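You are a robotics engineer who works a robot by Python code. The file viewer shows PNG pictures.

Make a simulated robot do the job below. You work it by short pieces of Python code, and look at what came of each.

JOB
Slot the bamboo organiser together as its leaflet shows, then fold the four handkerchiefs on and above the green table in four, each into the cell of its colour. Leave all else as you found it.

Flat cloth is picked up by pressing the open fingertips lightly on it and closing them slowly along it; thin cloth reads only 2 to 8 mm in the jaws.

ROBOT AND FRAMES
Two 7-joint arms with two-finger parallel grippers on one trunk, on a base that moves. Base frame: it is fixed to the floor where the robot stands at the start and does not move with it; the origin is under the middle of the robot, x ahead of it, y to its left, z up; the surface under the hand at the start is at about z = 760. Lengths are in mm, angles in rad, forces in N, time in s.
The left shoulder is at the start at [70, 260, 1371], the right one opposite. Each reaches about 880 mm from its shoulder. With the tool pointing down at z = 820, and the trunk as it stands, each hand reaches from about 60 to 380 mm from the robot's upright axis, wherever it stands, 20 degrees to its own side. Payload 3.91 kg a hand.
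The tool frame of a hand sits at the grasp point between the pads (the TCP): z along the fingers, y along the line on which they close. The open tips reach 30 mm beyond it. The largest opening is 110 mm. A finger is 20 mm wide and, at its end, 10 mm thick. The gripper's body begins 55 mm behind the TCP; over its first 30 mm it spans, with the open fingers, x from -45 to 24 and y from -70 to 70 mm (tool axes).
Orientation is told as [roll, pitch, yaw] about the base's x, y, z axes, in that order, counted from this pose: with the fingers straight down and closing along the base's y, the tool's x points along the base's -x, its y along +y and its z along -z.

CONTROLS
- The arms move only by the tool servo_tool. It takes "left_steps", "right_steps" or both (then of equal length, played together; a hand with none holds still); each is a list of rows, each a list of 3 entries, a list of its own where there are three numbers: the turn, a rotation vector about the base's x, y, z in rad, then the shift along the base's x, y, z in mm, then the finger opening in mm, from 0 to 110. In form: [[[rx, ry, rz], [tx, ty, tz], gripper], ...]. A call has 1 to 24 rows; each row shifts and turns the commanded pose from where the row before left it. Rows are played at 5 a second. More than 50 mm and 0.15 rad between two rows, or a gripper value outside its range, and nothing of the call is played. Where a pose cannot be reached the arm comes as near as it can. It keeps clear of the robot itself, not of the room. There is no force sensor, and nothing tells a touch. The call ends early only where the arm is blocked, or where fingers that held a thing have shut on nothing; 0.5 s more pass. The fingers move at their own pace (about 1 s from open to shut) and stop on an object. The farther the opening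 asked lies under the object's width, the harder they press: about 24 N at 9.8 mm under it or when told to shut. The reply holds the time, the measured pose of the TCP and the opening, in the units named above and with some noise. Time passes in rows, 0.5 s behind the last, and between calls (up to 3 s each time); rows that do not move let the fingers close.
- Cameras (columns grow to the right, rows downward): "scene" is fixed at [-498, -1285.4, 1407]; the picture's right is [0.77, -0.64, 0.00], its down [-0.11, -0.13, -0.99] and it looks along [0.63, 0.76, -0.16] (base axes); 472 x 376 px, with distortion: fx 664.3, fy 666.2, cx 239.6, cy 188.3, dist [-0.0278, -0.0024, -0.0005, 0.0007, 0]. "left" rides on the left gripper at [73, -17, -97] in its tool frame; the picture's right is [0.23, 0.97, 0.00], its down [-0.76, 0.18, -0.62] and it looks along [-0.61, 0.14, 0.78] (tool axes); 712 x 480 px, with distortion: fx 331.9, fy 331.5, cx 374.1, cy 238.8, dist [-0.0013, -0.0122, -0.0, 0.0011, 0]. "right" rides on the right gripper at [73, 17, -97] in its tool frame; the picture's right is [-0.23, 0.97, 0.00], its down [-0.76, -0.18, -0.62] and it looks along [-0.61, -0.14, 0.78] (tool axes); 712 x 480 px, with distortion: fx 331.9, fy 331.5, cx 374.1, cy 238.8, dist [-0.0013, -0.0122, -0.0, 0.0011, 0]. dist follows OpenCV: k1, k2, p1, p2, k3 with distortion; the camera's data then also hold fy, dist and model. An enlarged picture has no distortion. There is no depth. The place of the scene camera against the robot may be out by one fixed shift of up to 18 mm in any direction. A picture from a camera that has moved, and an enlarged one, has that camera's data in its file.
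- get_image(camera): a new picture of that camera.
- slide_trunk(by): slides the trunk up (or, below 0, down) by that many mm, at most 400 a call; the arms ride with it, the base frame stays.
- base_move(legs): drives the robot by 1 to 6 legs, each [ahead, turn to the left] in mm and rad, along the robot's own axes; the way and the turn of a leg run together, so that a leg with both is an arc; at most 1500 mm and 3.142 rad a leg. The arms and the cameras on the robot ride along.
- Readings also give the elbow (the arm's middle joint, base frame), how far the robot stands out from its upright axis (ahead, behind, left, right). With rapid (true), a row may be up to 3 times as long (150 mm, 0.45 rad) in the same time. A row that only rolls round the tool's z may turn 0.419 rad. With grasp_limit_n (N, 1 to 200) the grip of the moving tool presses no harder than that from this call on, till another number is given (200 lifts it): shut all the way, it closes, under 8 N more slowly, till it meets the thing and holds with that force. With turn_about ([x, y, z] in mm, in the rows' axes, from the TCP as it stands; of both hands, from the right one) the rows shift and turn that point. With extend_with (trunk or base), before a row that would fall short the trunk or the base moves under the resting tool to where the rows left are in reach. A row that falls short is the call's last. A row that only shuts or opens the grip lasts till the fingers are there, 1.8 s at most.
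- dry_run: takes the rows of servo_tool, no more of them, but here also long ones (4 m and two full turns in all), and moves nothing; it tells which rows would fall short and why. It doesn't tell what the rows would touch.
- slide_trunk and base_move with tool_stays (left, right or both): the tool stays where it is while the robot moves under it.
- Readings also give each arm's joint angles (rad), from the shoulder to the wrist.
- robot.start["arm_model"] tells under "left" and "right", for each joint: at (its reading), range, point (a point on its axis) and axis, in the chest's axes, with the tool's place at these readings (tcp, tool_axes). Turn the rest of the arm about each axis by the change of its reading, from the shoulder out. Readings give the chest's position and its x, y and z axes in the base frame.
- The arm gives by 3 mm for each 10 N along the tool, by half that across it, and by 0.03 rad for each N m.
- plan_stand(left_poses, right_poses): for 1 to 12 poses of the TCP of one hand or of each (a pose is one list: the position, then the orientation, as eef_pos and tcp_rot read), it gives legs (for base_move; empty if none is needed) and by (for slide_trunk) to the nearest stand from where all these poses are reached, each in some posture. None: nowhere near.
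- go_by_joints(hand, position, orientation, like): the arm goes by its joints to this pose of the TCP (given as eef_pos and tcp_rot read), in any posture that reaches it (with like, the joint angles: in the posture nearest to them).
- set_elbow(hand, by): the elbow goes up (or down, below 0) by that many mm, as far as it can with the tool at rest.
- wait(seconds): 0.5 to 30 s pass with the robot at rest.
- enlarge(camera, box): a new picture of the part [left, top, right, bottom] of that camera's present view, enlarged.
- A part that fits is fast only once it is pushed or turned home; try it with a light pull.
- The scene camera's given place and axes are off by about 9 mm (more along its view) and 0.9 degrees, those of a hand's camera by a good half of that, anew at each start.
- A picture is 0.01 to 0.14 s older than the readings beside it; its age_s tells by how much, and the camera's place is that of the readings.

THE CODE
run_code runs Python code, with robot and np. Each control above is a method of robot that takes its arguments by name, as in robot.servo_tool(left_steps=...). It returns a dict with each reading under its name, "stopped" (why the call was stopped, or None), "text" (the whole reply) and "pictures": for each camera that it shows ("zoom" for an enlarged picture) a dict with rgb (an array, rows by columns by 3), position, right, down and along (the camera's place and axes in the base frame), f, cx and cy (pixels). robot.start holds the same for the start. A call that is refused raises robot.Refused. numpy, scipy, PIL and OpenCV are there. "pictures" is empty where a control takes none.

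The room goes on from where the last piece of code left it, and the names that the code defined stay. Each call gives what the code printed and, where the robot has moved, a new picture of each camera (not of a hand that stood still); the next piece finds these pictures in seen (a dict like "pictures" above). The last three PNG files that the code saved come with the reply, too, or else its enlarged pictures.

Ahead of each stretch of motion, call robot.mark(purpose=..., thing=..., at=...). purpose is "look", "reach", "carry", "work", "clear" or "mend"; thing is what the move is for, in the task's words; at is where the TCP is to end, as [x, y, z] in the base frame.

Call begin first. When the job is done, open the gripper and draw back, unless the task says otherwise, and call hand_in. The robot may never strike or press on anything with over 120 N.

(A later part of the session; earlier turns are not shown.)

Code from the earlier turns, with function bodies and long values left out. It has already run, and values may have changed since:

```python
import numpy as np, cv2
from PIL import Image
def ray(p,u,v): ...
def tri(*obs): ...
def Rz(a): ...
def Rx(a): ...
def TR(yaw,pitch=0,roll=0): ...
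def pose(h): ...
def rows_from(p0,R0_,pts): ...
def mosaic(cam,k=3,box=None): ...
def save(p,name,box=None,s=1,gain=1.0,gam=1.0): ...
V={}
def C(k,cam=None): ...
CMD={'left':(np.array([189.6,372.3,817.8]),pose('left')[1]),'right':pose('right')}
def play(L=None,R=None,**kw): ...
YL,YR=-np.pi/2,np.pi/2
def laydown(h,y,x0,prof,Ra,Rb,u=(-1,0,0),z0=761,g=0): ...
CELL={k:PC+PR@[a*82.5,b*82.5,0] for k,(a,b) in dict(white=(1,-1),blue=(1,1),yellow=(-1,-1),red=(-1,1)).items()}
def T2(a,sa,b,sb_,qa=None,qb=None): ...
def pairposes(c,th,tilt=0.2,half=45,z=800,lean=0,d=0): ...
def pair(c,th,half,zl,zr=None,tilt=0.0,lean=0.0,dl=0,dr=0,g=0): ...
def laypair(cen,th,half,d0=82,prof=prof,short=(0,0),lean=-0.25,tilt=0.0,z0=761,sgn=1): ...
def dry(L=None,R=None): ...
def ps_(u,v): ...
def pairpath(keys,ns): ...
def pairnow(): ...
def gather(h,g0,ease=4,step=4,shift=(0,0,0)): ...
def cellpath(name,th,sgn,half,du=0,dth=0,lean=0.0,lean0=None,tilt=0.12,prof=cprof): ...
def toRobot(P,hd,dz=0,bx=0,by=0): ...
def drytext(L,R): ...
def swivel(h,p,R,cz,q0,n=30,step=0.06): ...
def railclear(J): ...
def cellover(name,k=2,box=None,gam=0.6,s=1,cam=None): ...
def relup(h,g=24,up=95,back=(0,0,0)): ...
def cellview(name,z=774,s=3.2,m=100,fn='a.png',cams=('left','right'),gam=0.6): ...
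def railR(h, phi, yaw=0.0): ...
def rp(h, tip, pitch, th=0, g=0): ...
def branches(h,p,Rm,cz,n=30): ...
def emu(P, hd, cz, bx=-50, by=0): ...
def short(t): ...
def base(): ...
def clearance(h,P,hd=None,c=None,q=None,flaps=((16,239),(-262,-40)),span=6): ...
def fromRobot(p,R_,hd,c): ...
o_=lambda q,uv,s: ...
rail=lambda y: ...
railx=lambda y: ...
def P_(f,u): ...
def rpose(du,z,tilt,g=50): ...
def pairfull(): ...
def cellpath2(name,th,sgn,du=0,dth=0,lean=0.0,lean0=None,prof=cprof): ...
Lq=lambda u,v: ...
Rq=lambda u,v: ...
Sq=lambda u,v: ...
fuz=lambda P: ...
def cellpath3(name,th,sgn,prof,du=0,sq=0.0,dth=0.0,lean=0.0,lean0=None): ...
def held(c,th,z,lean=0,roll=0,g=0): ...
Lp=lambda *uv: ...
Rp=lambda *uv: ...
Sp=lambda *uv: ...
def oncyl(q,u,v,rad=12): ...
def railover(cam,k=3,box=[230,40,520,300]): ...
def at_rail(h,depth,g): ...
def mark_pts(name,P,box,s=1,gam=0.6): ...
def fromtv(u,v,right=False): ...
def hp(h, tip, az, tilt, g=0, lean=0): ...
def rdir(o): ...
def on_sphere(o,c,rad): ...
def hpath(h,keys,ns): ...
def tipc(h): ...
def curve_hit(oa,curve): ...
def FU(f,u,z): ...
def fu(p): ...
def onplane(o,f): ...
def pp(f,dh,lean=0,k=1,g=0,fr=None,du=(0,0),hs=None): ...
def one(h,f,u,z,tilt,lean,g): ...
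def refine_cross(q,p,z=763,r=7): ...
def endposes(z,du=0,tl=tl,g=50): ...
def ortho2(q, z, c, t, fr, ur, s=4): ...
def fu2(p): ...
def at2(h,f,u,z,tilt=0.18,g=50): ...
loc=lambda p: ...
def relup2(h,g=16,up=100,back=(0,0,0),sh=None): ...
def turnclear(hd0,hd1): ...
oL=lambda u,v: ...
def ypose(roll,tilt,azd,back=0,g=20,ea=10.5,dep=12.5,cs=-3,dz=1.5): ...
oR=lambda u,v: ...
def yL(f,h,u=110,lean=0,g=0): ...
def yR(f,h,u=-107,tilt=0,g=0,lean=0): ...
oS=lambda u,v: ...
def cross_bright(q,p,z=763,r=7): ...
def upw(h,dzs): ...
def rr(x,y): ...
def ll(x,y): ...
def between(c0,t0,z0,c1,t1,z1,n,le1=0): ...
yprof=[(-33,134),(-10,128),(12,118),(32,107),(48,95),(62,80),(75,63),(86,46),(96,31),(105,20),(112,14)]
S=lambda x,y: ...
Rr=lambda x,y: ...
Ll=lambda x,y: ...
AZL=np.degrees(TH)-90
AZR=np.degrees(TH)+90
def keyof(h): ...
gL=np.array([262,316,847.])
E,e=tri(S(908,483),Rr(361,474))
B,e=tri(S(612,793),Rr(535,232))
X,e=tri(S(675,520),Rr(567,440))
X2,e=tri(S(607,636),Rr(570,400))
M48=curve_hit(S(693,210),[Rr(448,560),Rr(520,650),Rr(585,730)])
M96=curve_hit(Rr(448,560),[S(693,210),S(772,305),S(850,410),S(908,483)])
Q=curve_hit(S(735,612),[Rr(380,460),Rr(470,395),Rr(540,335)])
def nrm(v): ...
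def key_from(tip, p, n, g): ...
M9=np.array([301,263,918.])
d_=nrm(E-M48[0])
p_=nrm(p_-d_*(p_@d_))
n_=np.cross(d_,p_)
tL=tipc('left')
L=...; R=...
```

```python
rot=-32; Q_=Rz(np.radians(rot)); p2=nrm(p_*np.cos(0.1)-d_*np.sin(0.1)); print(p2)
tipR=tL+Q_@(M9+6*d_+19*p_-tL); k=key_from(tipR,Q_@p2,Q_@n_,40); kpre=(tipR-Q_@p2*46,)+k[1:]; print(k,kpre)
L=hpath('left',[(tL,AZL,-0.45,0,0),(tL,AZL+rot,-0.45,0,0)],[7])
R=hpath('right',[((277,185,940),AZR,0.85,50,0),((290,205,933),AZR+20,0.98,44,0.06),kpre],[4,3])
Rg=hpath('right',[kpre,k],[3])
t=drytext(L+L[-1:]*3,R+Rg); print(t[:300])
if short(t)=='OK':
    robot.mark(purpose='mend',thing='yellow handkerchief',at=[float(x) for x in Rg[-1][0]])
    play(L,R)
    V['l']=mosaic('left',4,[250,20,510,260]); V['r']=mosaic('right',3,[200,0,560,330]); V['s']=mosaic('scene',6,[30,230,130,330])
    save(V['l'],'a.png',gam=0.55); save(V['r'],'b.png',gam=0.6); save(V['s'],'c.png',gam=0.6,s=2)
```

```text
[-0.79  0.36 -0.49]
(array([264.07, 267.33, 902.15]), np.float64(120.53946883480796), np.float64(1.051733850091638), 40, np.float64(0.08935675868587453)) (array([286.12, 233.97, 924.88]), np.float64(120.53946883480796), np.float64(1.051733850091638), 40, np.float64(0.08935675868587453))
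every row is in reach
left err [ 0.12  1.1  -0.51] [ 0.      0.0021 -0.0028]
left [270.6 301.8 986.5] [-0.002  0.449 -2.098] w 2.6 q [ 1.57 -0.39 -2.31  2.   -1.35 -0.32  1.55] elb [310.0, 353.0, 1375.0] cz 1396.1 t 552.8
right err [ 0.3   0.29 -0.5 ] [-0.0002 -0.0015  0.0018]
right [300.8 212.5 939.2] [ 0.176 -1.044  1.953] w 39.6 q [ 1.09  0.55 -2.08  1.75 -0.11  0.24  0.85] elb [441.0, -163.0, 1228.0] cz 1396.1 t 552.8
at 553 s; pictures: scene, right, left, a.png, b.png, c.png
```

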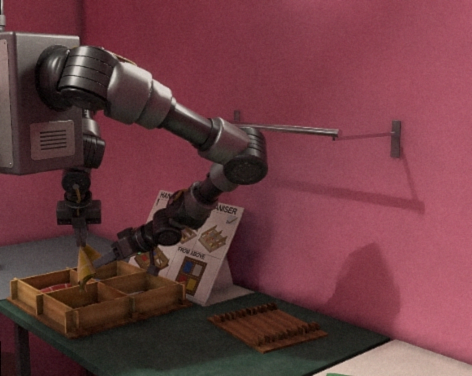

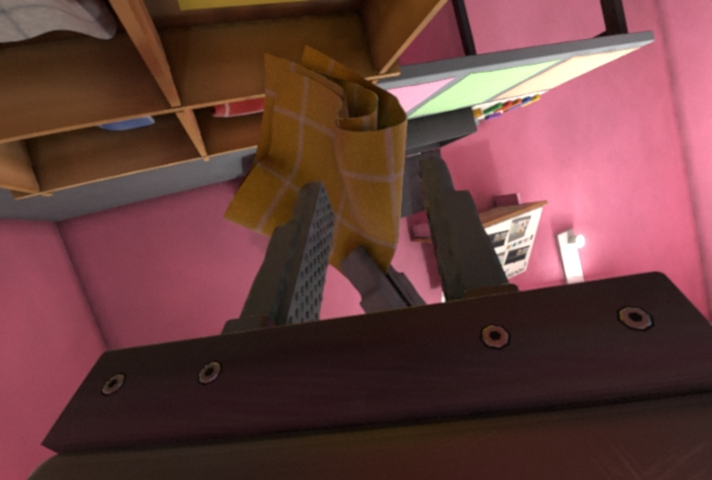

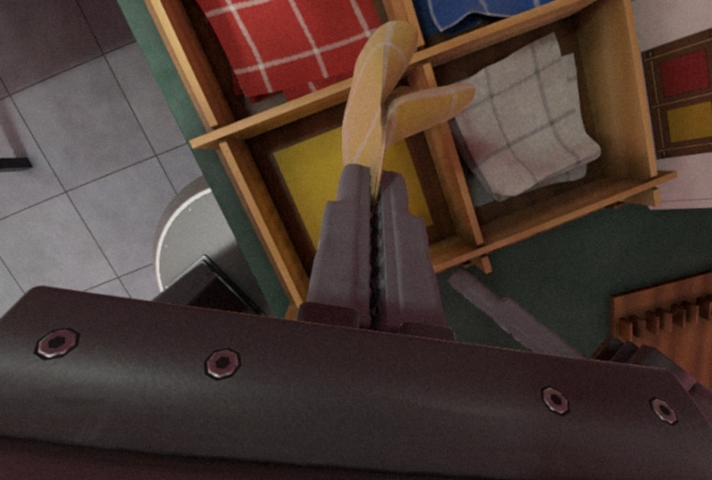

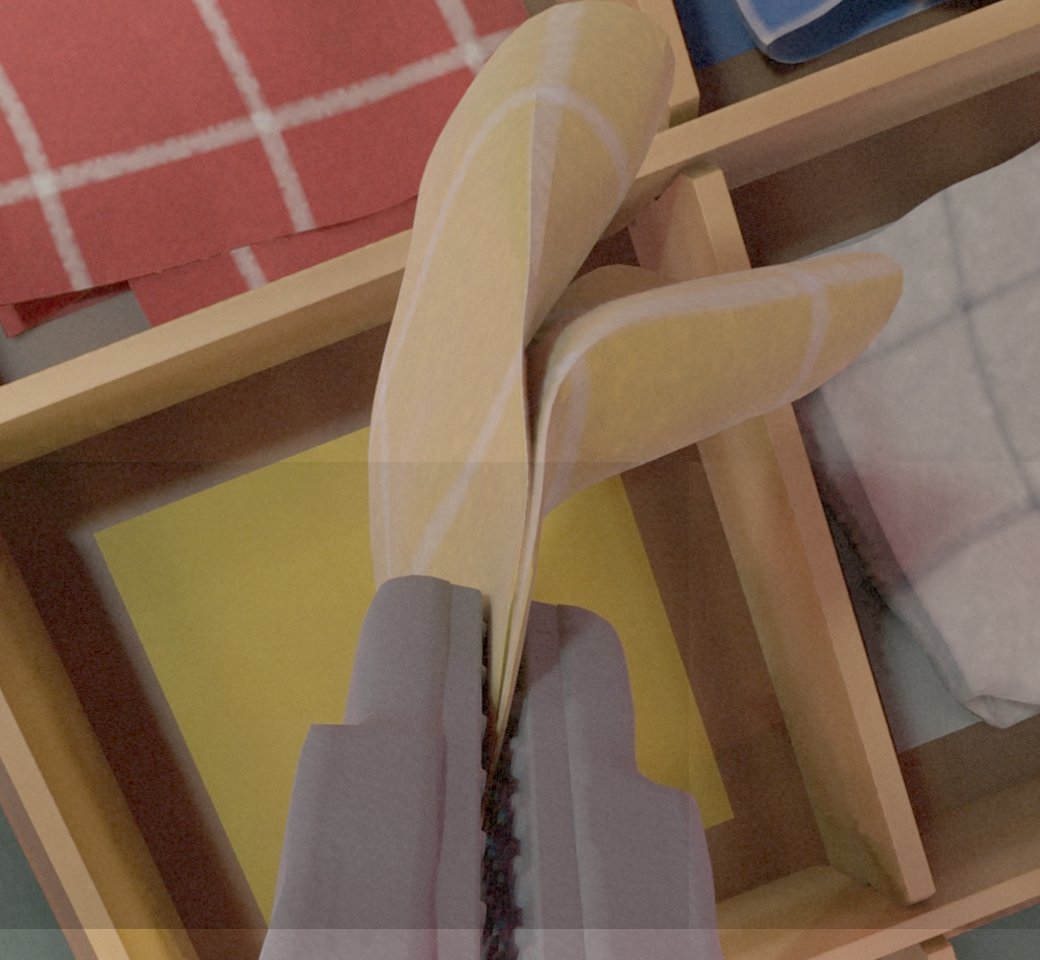

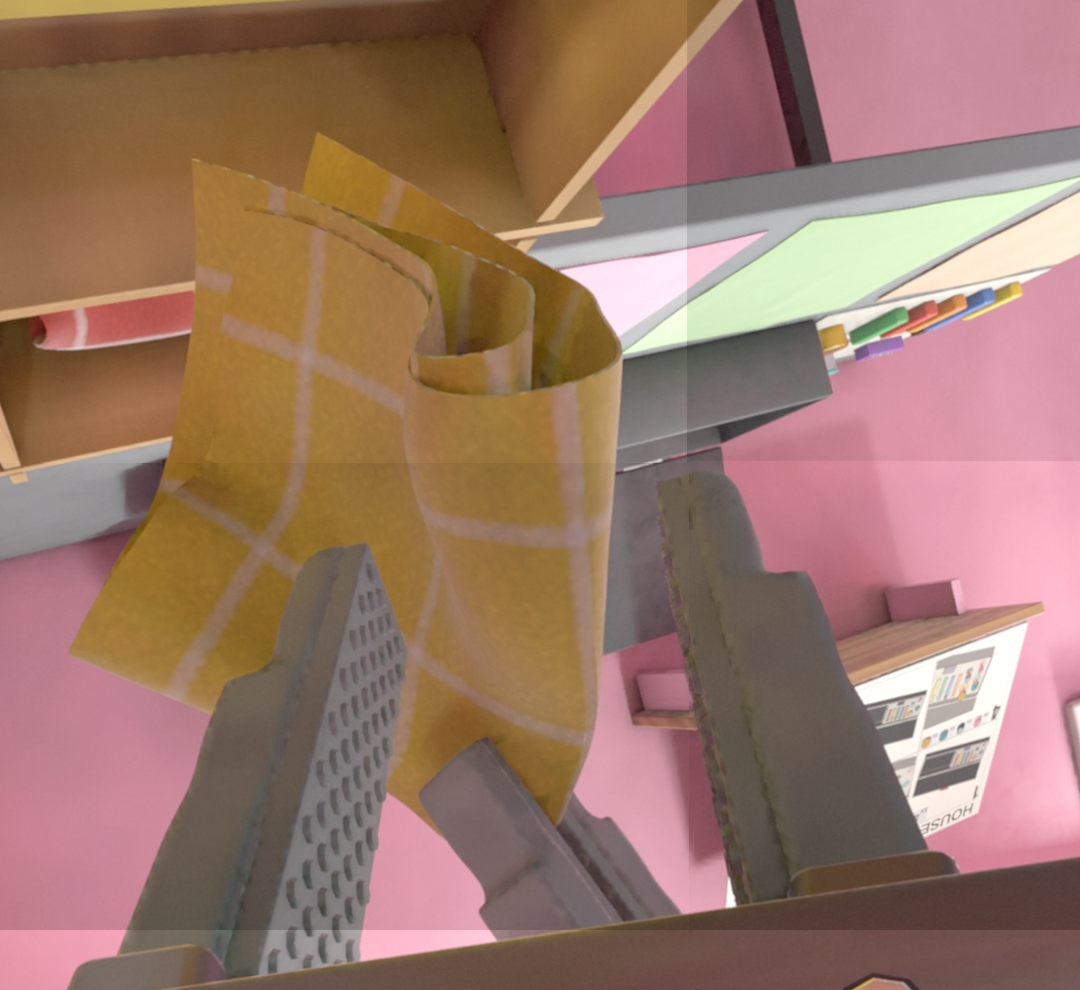

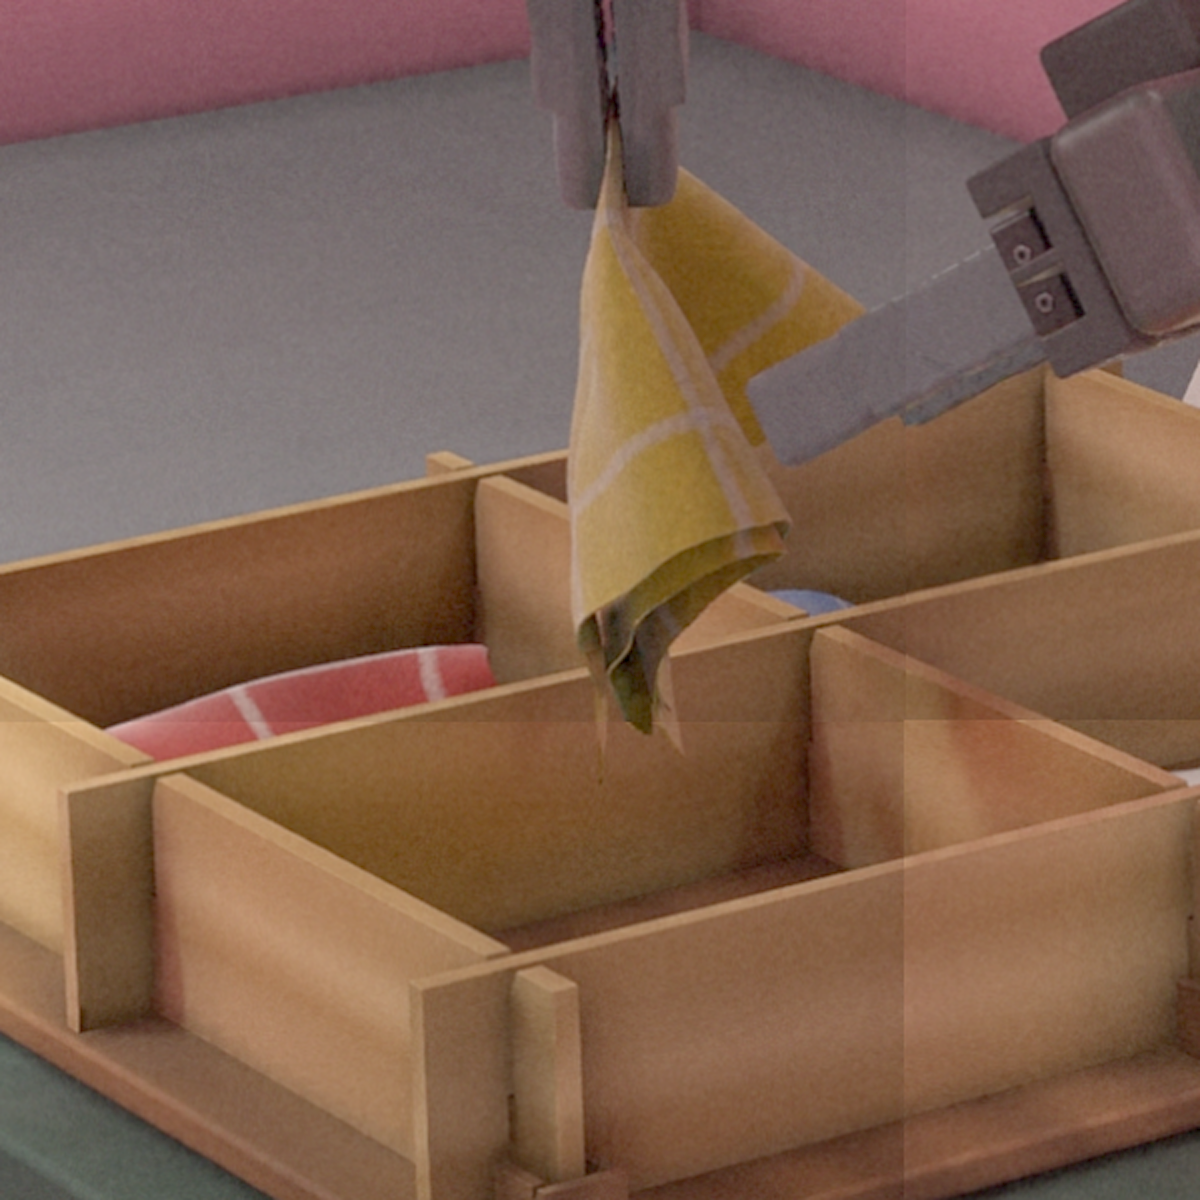

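```python
pts={}
pts['mid end']=tri(S(745,528),Rr(567,388))
pts['mid96']=tri(S(705,417),Rr(577,537))
pts['inner mid end']=tri(S(745,556),Rr(500,350))
pts['roll left']=tri(S(790,524),Rr(412,375))
outer=[S(790,524),S(745,528),S(690,545),S(630,590),S(582,622),S(585,650)]
for nm,px in (('o1',(500,395)),('o2',(605,368)),('o3',(620,345)),('o-48',(580,290))): pts[nm]=curve_hit(Rr(*px),outer)
pts['corner -f out']=tri(S(600,785),Rr(318,134)); pts['corner b']=tri(S(684,755),Rr(195,160))
pts['mid48']=curve_hit(Rr(585,740),[S(608,150),S(612,220),S(650,300)])
inner=[S(785,550),S(760,575),S(700,615),S(665,655),S(660,700),S(684,755)]
for nm,px in (('i1',(425,330)),('i2',(437,290)),('i3',(380,255))): pts[nm]=curve_hit(Rr(*px),inner)
pR,RR=pose('right')
for n,(P,e) in pts.items(): print(n,P,e,'tool',RR.T@(P-pR)-[0,0,30])
```

```text
mid end [267.65 240.53 897.99] [1.1, 1.1] tool [16.33 10.56 26.61]
mid96 [265.92 253.72 919.95] [1.0, 1.0] tool [-9.13  7.28 26.12]
inner mid end [272.3  250.16 888.33] [0.9, 0.9] tool [21.06  0.83 36.14]
roll left [286.22 255.75 889.88] [0.8, 0.8] tool [ 19.72 -13.8   32.74]
o1 [278.66 241.2  896.75] [1.2, 1.2] tool [19.16  0.66 22.43]
o2 [263.5  235.56 898.34] [0.0, 0.0] tool [17.57 16.66 24.82]
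o3 [254.54 243.91 893.51] [0.0, 0.0] tool [16.17 19.68 37.57]
o-48 [246.63 264.38 877.89] [0.0, 0.0] tool [18.64 14.69 63.92]
corner -f out [268.01 315.65 820.51] [1.1, 1.1] tool [ 48.34 -34.71 119.21]
corner b [293.23 324.5  819.58] [0.7, 0.7] tool [ 49.74 -60.9  113.97]
mid48 [260.76 284.79 959.93] [0.0, 0.0] tool [-59.15  -0.56  31.32]
i1 [281.58 256.09 882.48] [0.0, 0.0] tool [ 25.09 -10.65  38.88]
i2 [274.08 264.05 874.04] [0.0, 0.0] tool [27.27 -9.   52.42]
i3 [273.57 286.42 858.85] [0.0, 0.0] tool [ 29.87 -21.25  76.39]
at 553 s; pictures: none, as the robot has not moved
```

```python
pc,Rc=CMD['right']; tip0=pc+30*Rc[:,2]; th_=0.38; Rn=Rc@Rx(th_); cen=tip0+Rc@np.array([-2,3,38.])
def rp(tip,Rm,g): return (tip-30*Rm[:,2],Rm,float(g))
R=[rp(tip0+(cen-25*Rn[:,2]-tip0)*s,Rc@Rx(th_*s),40+12*s) for s in (1/3,2/3,1)]+[rp(cen+d*Rn[:,2],Rn,52) for d in (-13,-3,5)]
R+=[rp(cen+5*Rn[:,2],Rn,g) for g in (45,38,31,24,18,12,0,0)]
t=robot.dry_run(right_steps=rows_from(*CMD['right'],R))['text']; print(t[:300])
if short(t)=='OK':
    robot.mark(purpose='mend',thing='yellow handkerchief',at=[float(x) for x in R[-1][0]])
    play(None,R)
    V['l']=mosaic('left',4,[250,20,510,260]); V['r']=mosaic('right',3,[200,0,560,330]); V['s']=mosaic('scene',6,[30,230,130,330])
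    save(V['r'],'b.png',gam=0.6); save(V['s'],'c.png',gam=0.6,s=2)
```

```text
every row is in reach
right err [ 0.47  0.79 -0.5 ] [0.0024 0.     0.0027]
right [268.6 240.2 919.9] [-0.203 -1.047  1.953] w 3.4 q [ 0.85  0.54 -2.03  1.87  0.2  -0.24  0.65] elb [395.0, -176.0, 1162.0] cz 1396.0 t 562.4
at 562 s; pictures: scene, right, b.png, c.png
```

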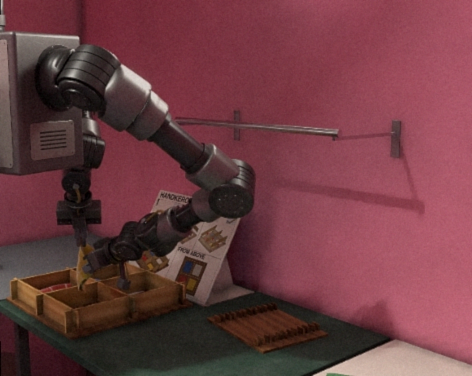

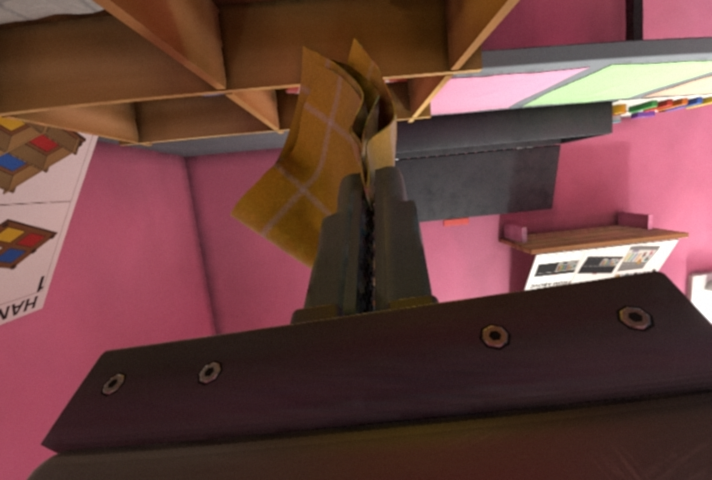

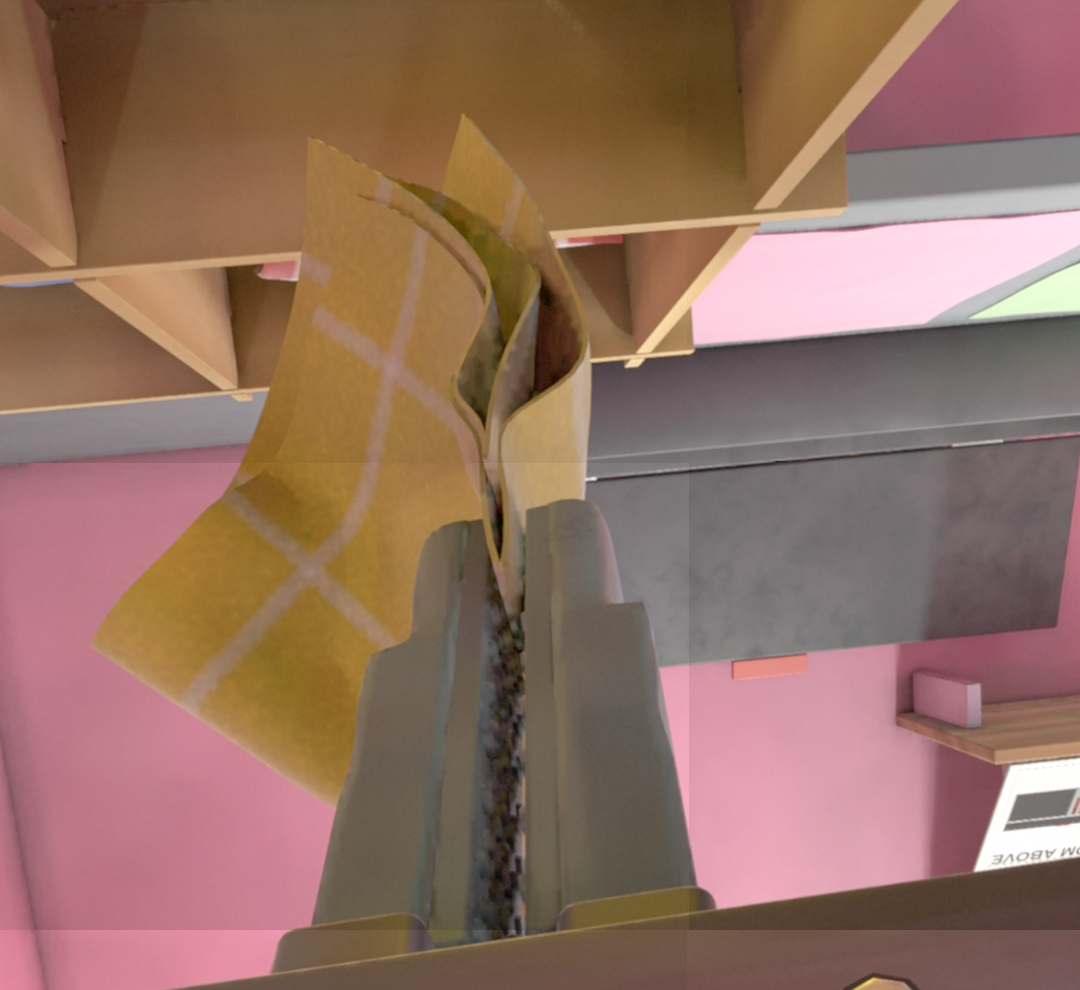

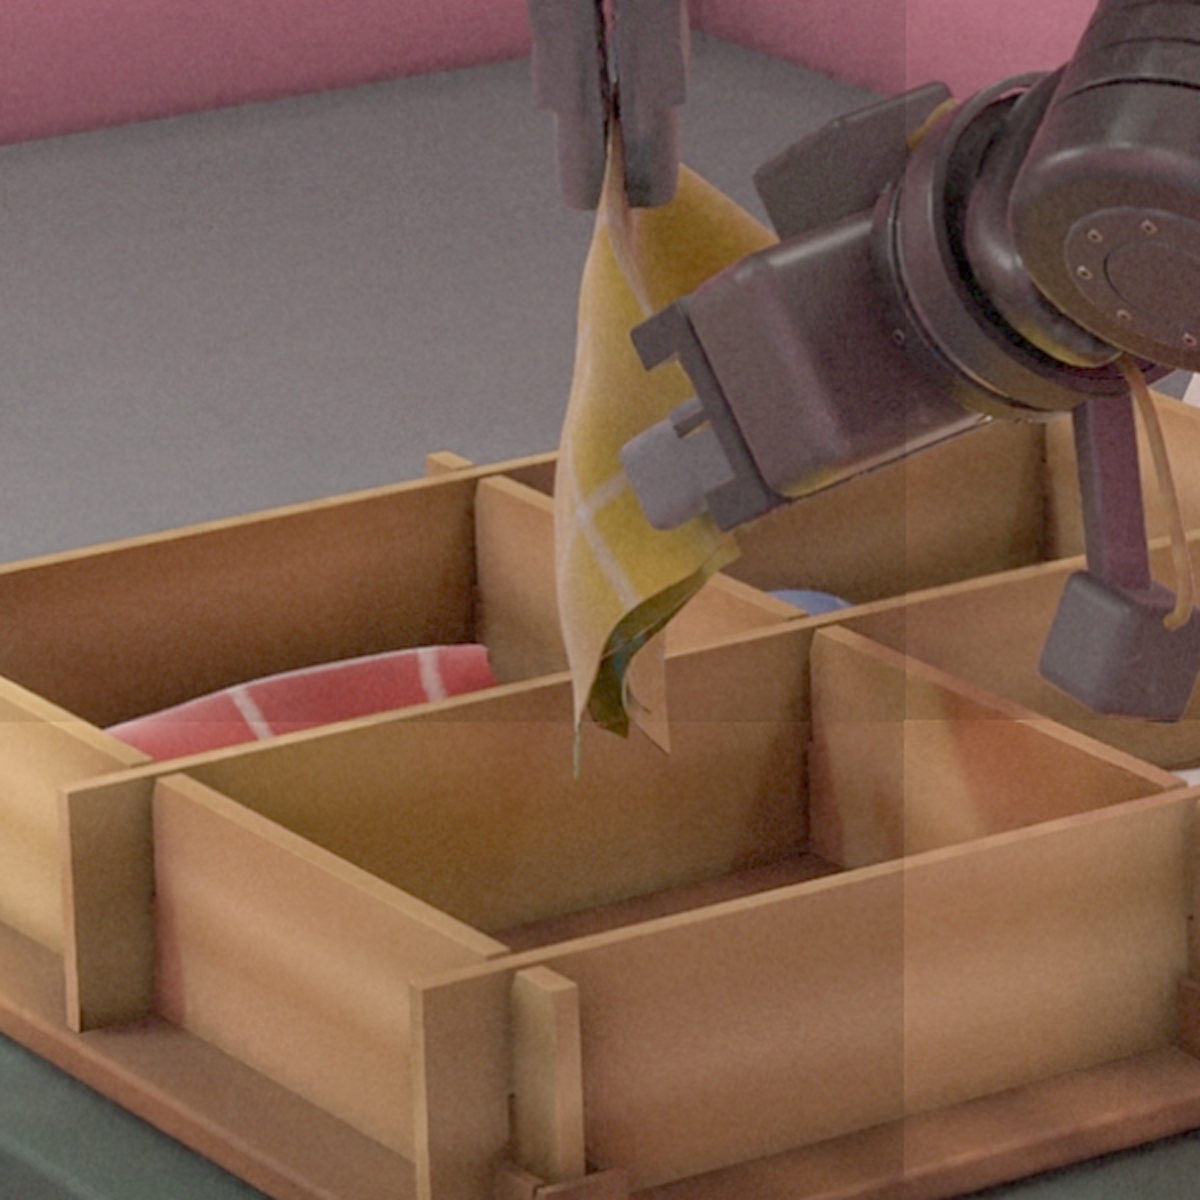

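```python
from scipy.spatial.transform import Rotation as Rot, Slerp
HOLD=[(np.array([0,38.,2]),TR(YL,-0.35)),(np.array([0,-38.,-2]),TR(YR,-0.1))]
def morph(goal,n,lift=0):
    (pl,Rl),(pr,Rr_)=CMD['left'],CMD['right']; a0=pl+30*Rl[:,2]; b0=pr+30*Rr_[:,2]
    (ql,Ql,_),(qr,Qr,_)=goal; a1=ql+30*Ql[:,2]; b1=qr+30*Qr[:,2]
    sl=Slerp([0,1],Rot.from_matrix([Rl,Ql])); sr=Slerp([0,1],Rot.from_matrix([Rr_,Qr])); L=[];R=[]
    for i in range(1,n+1):
        s=i/n; m=(a0+b0)/2*(1-s)+(a1+b1)/2*s
        sx=np.clip((s-0.3)/0.7,0,1); m[0]=(a0+b0)[0]/2*(1-sx)+(a1+b1)[0]/2*sx; m[2]+=lift*np.sin(np.pi*s)
        d=nrm((a0-b0)*(1-s)+(a1-b1)*s)*(np.linalg.norm(a0-b0)*(1-s)+np.linalg.norm(a1-b1)*s)
        A=sl(s).as_matrix(); B=sr(s).as_matrix()
        L.append((m+d/2-30*A[:,2],A,0.)); R.append((m-d/2-30*B[:,2],B,0.))
    return L,R
print(np.linalg.norm(tipc('left')-tipc('right')))
cs=CELL['yellow'][:2]+np.array([np.cos(0.035),np.sin(0.035)])*(79.5+30)
La,Ra=morph(held(cs,0.035,943,0),11,lift=10)
L,R=cellpath3('yellow',0.035,1,yprof,0,0,lean=0.25,lean0=0.3)
Lb,Rb=between(cs,0.035,943,cs+[4,0],0.035,922,2,-0.22)
t=drytext(La+Lb+L,Ra+Rb+R); print(t[:400])
print(clearance('right',Ra[::2],flaps=(),span=3))
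if short(t)=='OK':
    robot.mark(purpose='carry',thing='yellow handkerchief',at=[float(x) for x in R[-1][0]])
    play(La,Ra)
    V['l']=mosaic('left',3,[200,0,560,300]); V['r']=mosaic('right',3,[200,0,560,300]); V['s']=mosaic('scene',6,[70,220,170,320])
    save(np.hstack([V['l']['rgb'],V['r']['rgb']]),'b.png',gam=0.6,s=0.8); save(V['s'],'c.png',gam=0.6,s=1.6)
```

```text
72.80536827800435
every row is in reach
[(219, [364.0, -200.0, 1136.0]), (203, [375.0, -180.0, 1141.0]), (147, [418.0, -133.0, 1182.0]), (110, [458.0, -69.0, 1254.0]), (114, [467.0, -14.0, 1309.0]), (122, [459.0, 34.0, 1341.0])]
left err [ 0.9   1.34 -0.98] [-0.0029 -0.0029 -0.0042]
left [383.4 346.9 972.2] [ 0.003 -0.353 -1.541] w 2.6 q [ 1.47  0.29 -2.07  1.62 -0.75  0.06  1.  ] elb [250.0, 594.0, 1343.0] cz 1396.4 t 565.1
right err [ 0.38  1.67 -0.05] [ 0.0049  0.0041 -0.0034]
right [386.  258.  970.8] [ 0.004 -0.105  1.602] w 3.4 q [ 1.44  0.07 -2.    1.65 -1.04 -0.19  1.87] elb [459.0, 30.0, 1335.0] cz 1396.4 t 565.1
at 566 s; pictures: scene, right, left, b.png, c.png
```

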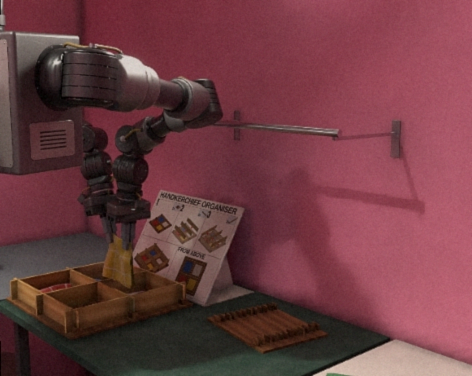

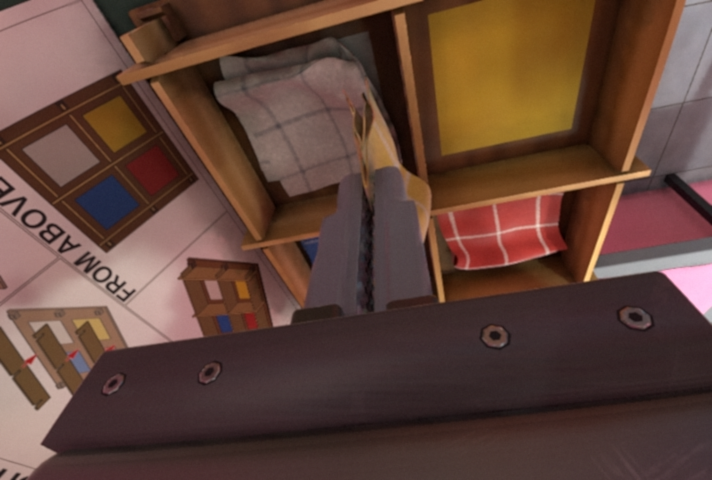

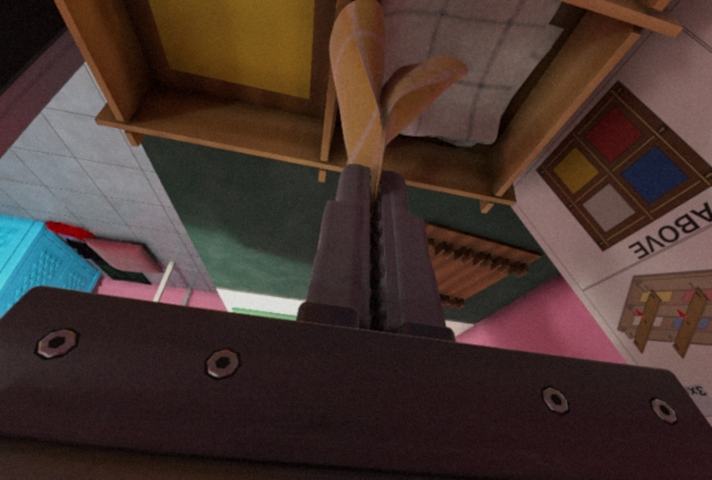

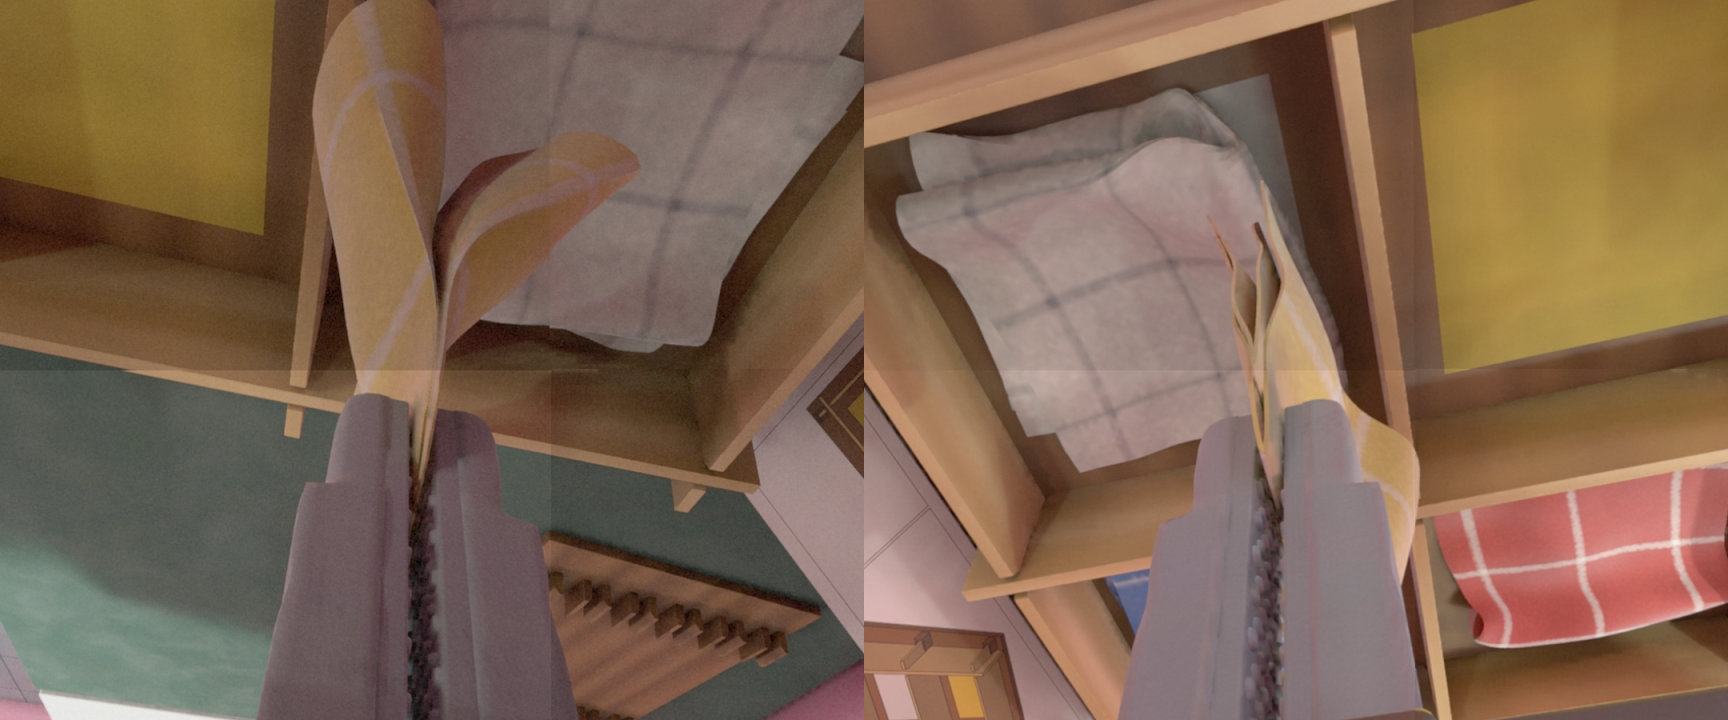

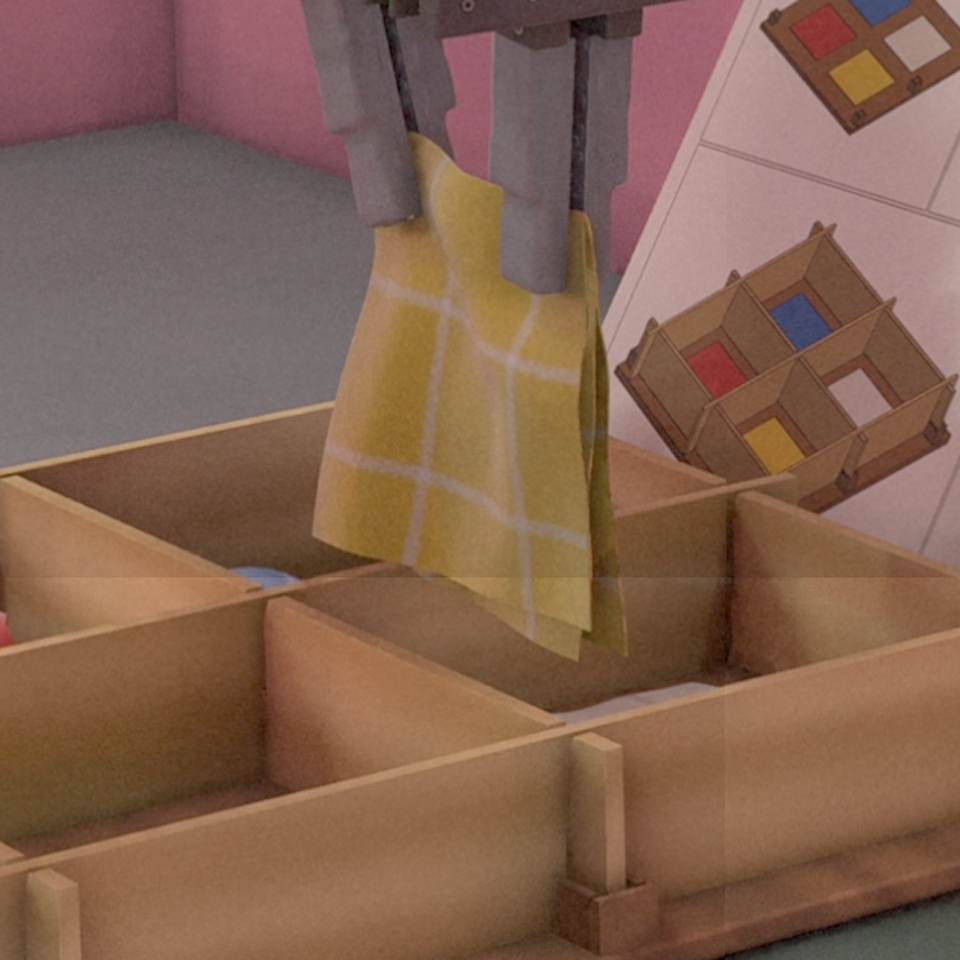

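```python
S=lambda x,y:(C('s'),x/1.6,y/1.6); Rr=lambda x,y:(C('r'),(x-864)/0.8,y/0.8); Ll=lambda x,y:(C('l'),x/0.8,y/0.8)
c0,t0,hw,zl,zr=pairnow(); F=Rz(t0)
def rel(P): return F.T@(P-[c0[0],c0[1],943])
for nm,a,b in (('-f outer',S(590,630),Rr(1263,181)),('-f inner',S(578,659),Rr(1258,224)),('+f',S(626,655),Rr(1210,216)),('-f crease end',S(313,537),Ll(350,8)),('-f 96 crease',S(328,450),Ll(380,80)),('crease2 end',S(583,212),Rr(1268,462))):
    P,e=tri(a,b); print(nm,rel(P),e)
o,w=ray(*Ll(638,163)); print([np.round(rel(o+w*(z-o[2])/w[2])).tolist() for z in (870,860,850,840)])
```

```text
-f outer [  -0.03  -51.82 -102.35] [0.1, 0.1]
-f inner [   5.16  -36.78 -115.69] [0.2, 0.2]
+f [  17.83  -42.   -115.92] [0.2, 0.2]
-f crease end [-23.46  58.88 -95.97] [0.4, 0.4]
-f 96 crease [-15.81  59.99 -70.96] [1.5, 1.5]
crease2 end [ -0.1  -52.66  19.4 ] [0.2, 0.2]
[[41.0, 55.0, -73.0], [44.0, 50.0, -83.0], [47.0, 44.0, -93.0], [51.0, 39.0, -103.0]]
at 566 s; pictures: none, as the robot has not moved
```

```python
yprof=[(-36,146),(-14,135),(10,124),(32,113),(50,100),(66,84),(80,66),(92,48),(102,32),(111,21),(119,14)]
L,R=cellpath3('yellow',0.035,1,yprof,-5,0,lean=0.25,lean0=0.35)
cs2=CELL['yellow'][:2]+np.array([np.cos(0.035),np.sin(0.035)])*(79.5+37)+np.array([-np.sin(0.035),np.cos(0.035)])*-5
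Lb,Rb=between(cs,0.035,943,cs2,0.035,930,2,-0.25)
t=drytext(Lb+L,Rb+R); print(t[:400])
if short(t)=='OK':
    play(Lb+L,Rb+R)
    a=cellover('ol',2,[0,0,712,330],cam='left'); b=cellover('or',2,[0,0,712,330],cam='right')
    Image.fromarray(np.vstack([a,b])).save('a.png')
```

```text
every row is in reach
left err [2.3  0.19 1.49] [-0.0061 -0.0125 -0.0046]
left [229.1 335.3 814.8] [ 0.279 -0.344 -1.635] w 2.9 q [ 0.95  0.51 -2.13  1.8  -0.25 -0.58  0.48] elb [134.0, 634.0, 1184.0] cz 1397.1 t 569.3
right err [-0.11  1.03 -0.22] [-0.0029  0.     -0.0006]
right [229.4 246.9 810.7] [-0.251 -0.094  1.63 ] w 3.4 q [ 0.92 -0.16 -2.11  1.5  -1.13 -0.88  2.  ] elb [346.0, 79.0, 1161.0] cz 1397.1 t 569.3
at 569 s; pictures: scene, right, left, a.png
```

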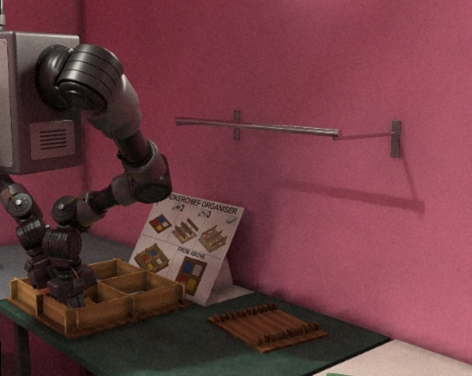

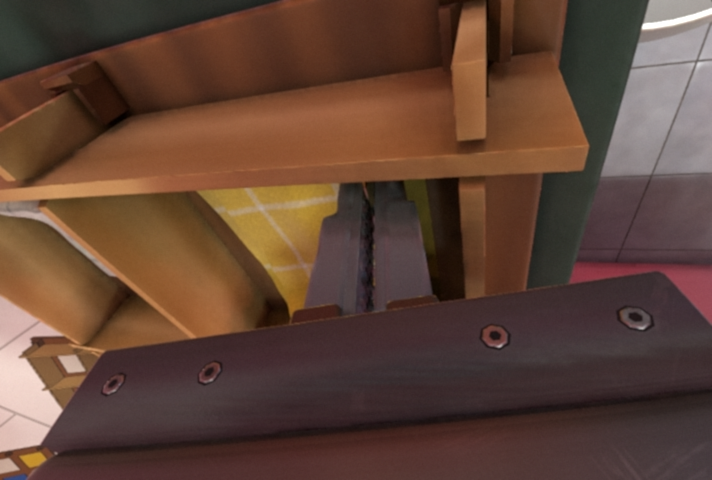

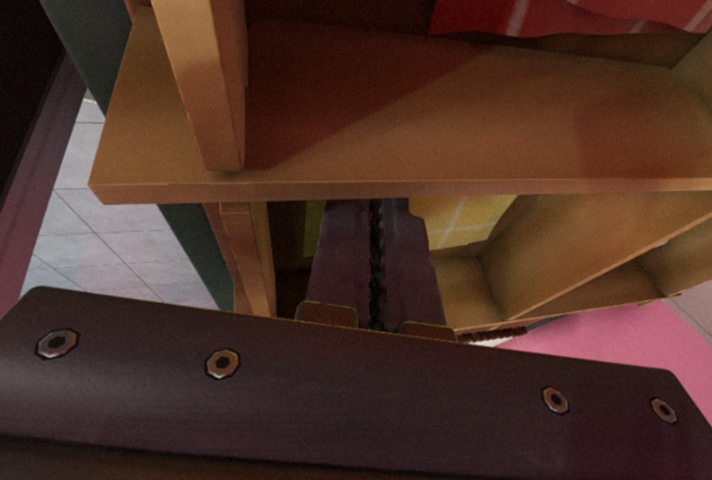

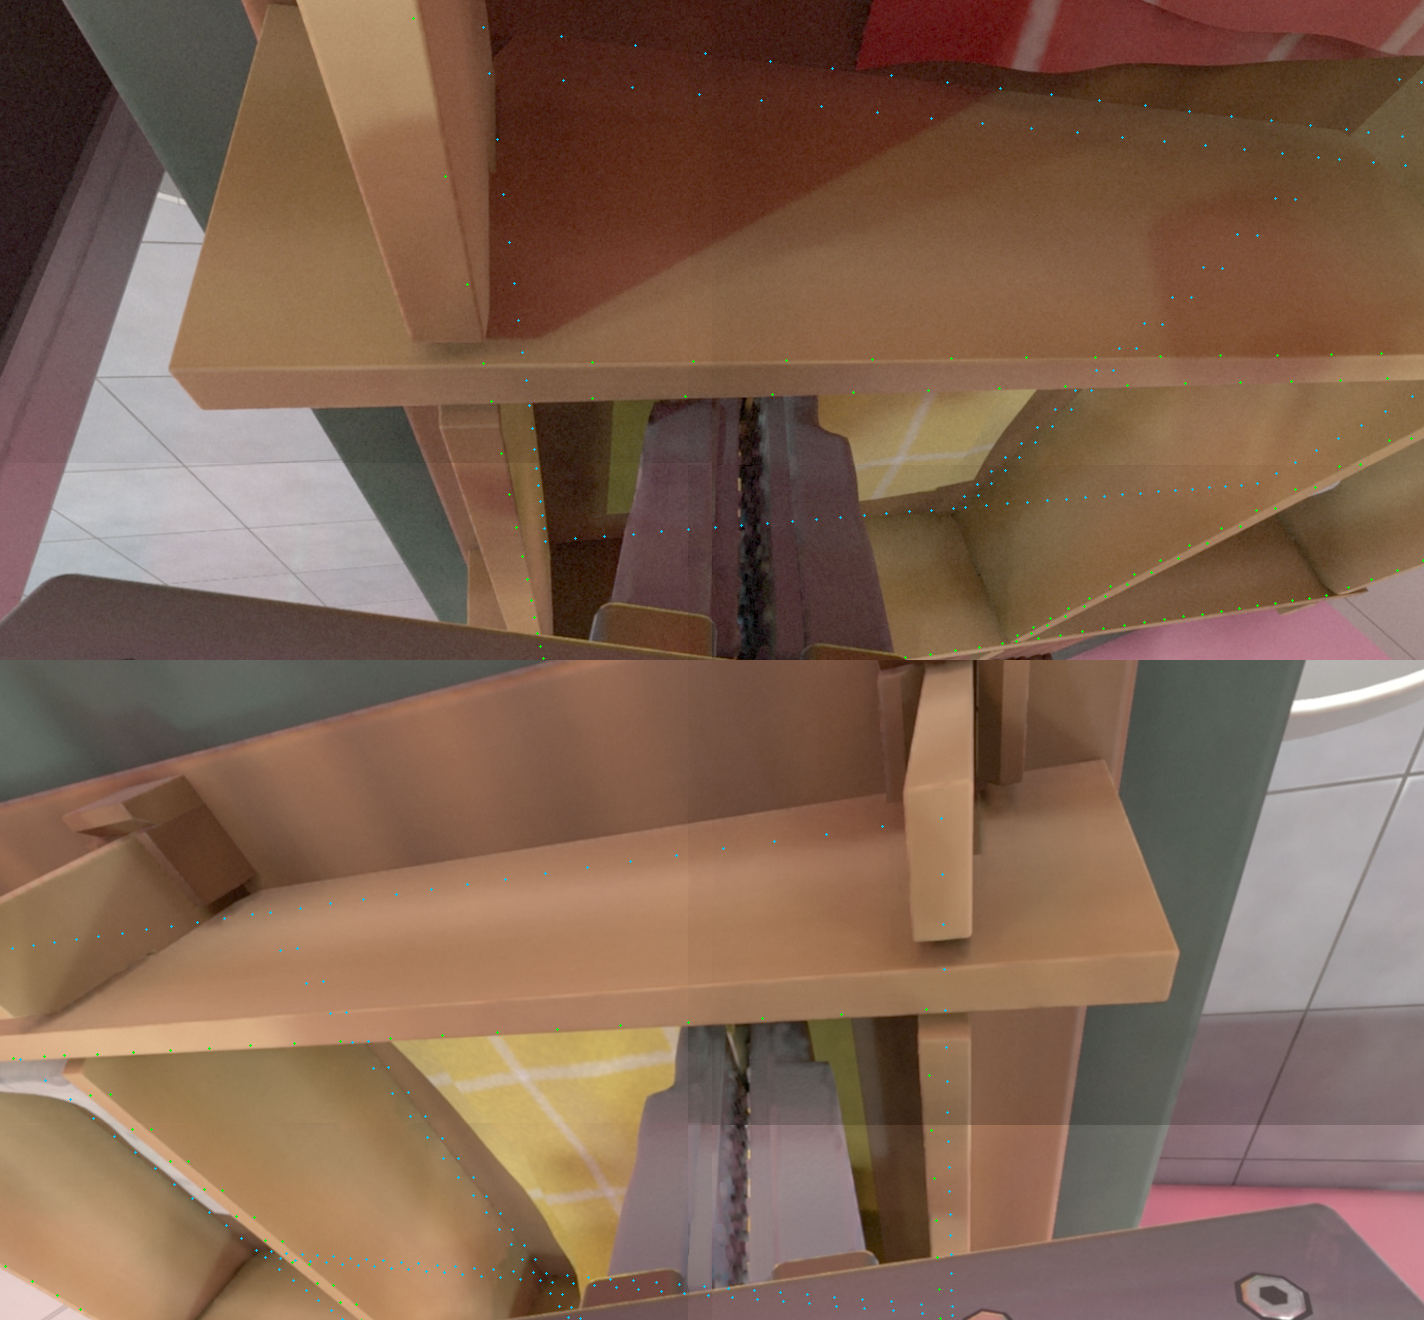

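```python
ax=Rz(0.035)@np.array([np.cos(0.25),0,np.sin(0.25)])
def relwide(h,g=44,sh=14):
    p,Rm=CMD[h]; out=[(p+ax*sh*s,Rm,3+(g-3)*s) for s in (0.25,0.5,0.75,1,1)]
    q=p+ax*sh; upv=Rz(0.035)@np.array([0,0,1.])
    return out+[(q+upv*d,Rm,float(g)) for d in (10,22,34)]
L=relwide('left'); R=relwide('right')
for h_ in ('left','right'):
    p,Rm=pose(h_); print(h_,'cam',p+Rm@np.array([73,-17 if h_=='left' else 17,-97]))
print(short(drytext(L,R)))
robot.mark(purpose='clear',thing='yellow handkerchief',at=[float(x) for x in R[-1][0]+[25,0,80]])
play(L,R)
V['l']=mosaic('left',3,[200,60,620,330]); V['r']=mosaic('right',3,[150,60,570,330])
save(np.vstack([V['l']['rgb'],V['r']['rgb']]),'b.png',gam=0.55,s=0.8)
```

```text
left cam [192.46 436.45 873.56]
right cam [193.71 163.54 893.19]
OK
left err [ 0.75  1.02 -0.57] [-0.0034 -0.0013 -0.0036]
left [241.1 336.6 850.2] [ 0.267 -0.342 -1.63 ] w 44.4 q [ 1.02  0.52 -2.09  1.88 -0.38 -0.6   0.58] elb [145.0, 643.0, 1206.0] cz 1396.9 t 571.5
right err [0.43 1.06 0.31] [-0.001   0.0011 -0.0005]
right [243.5 247.4 848.7] [-0.25  -0.096  1.63 ] w 43.6 q [ 0.98 -0.14 -2.04  1.61 -1.28 -0.86  2.12] elb [363.0, 78.0, 1179.0] cz 1396.9 t 571.5
at 571 s; pictures: scene, right, left, b.png
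```

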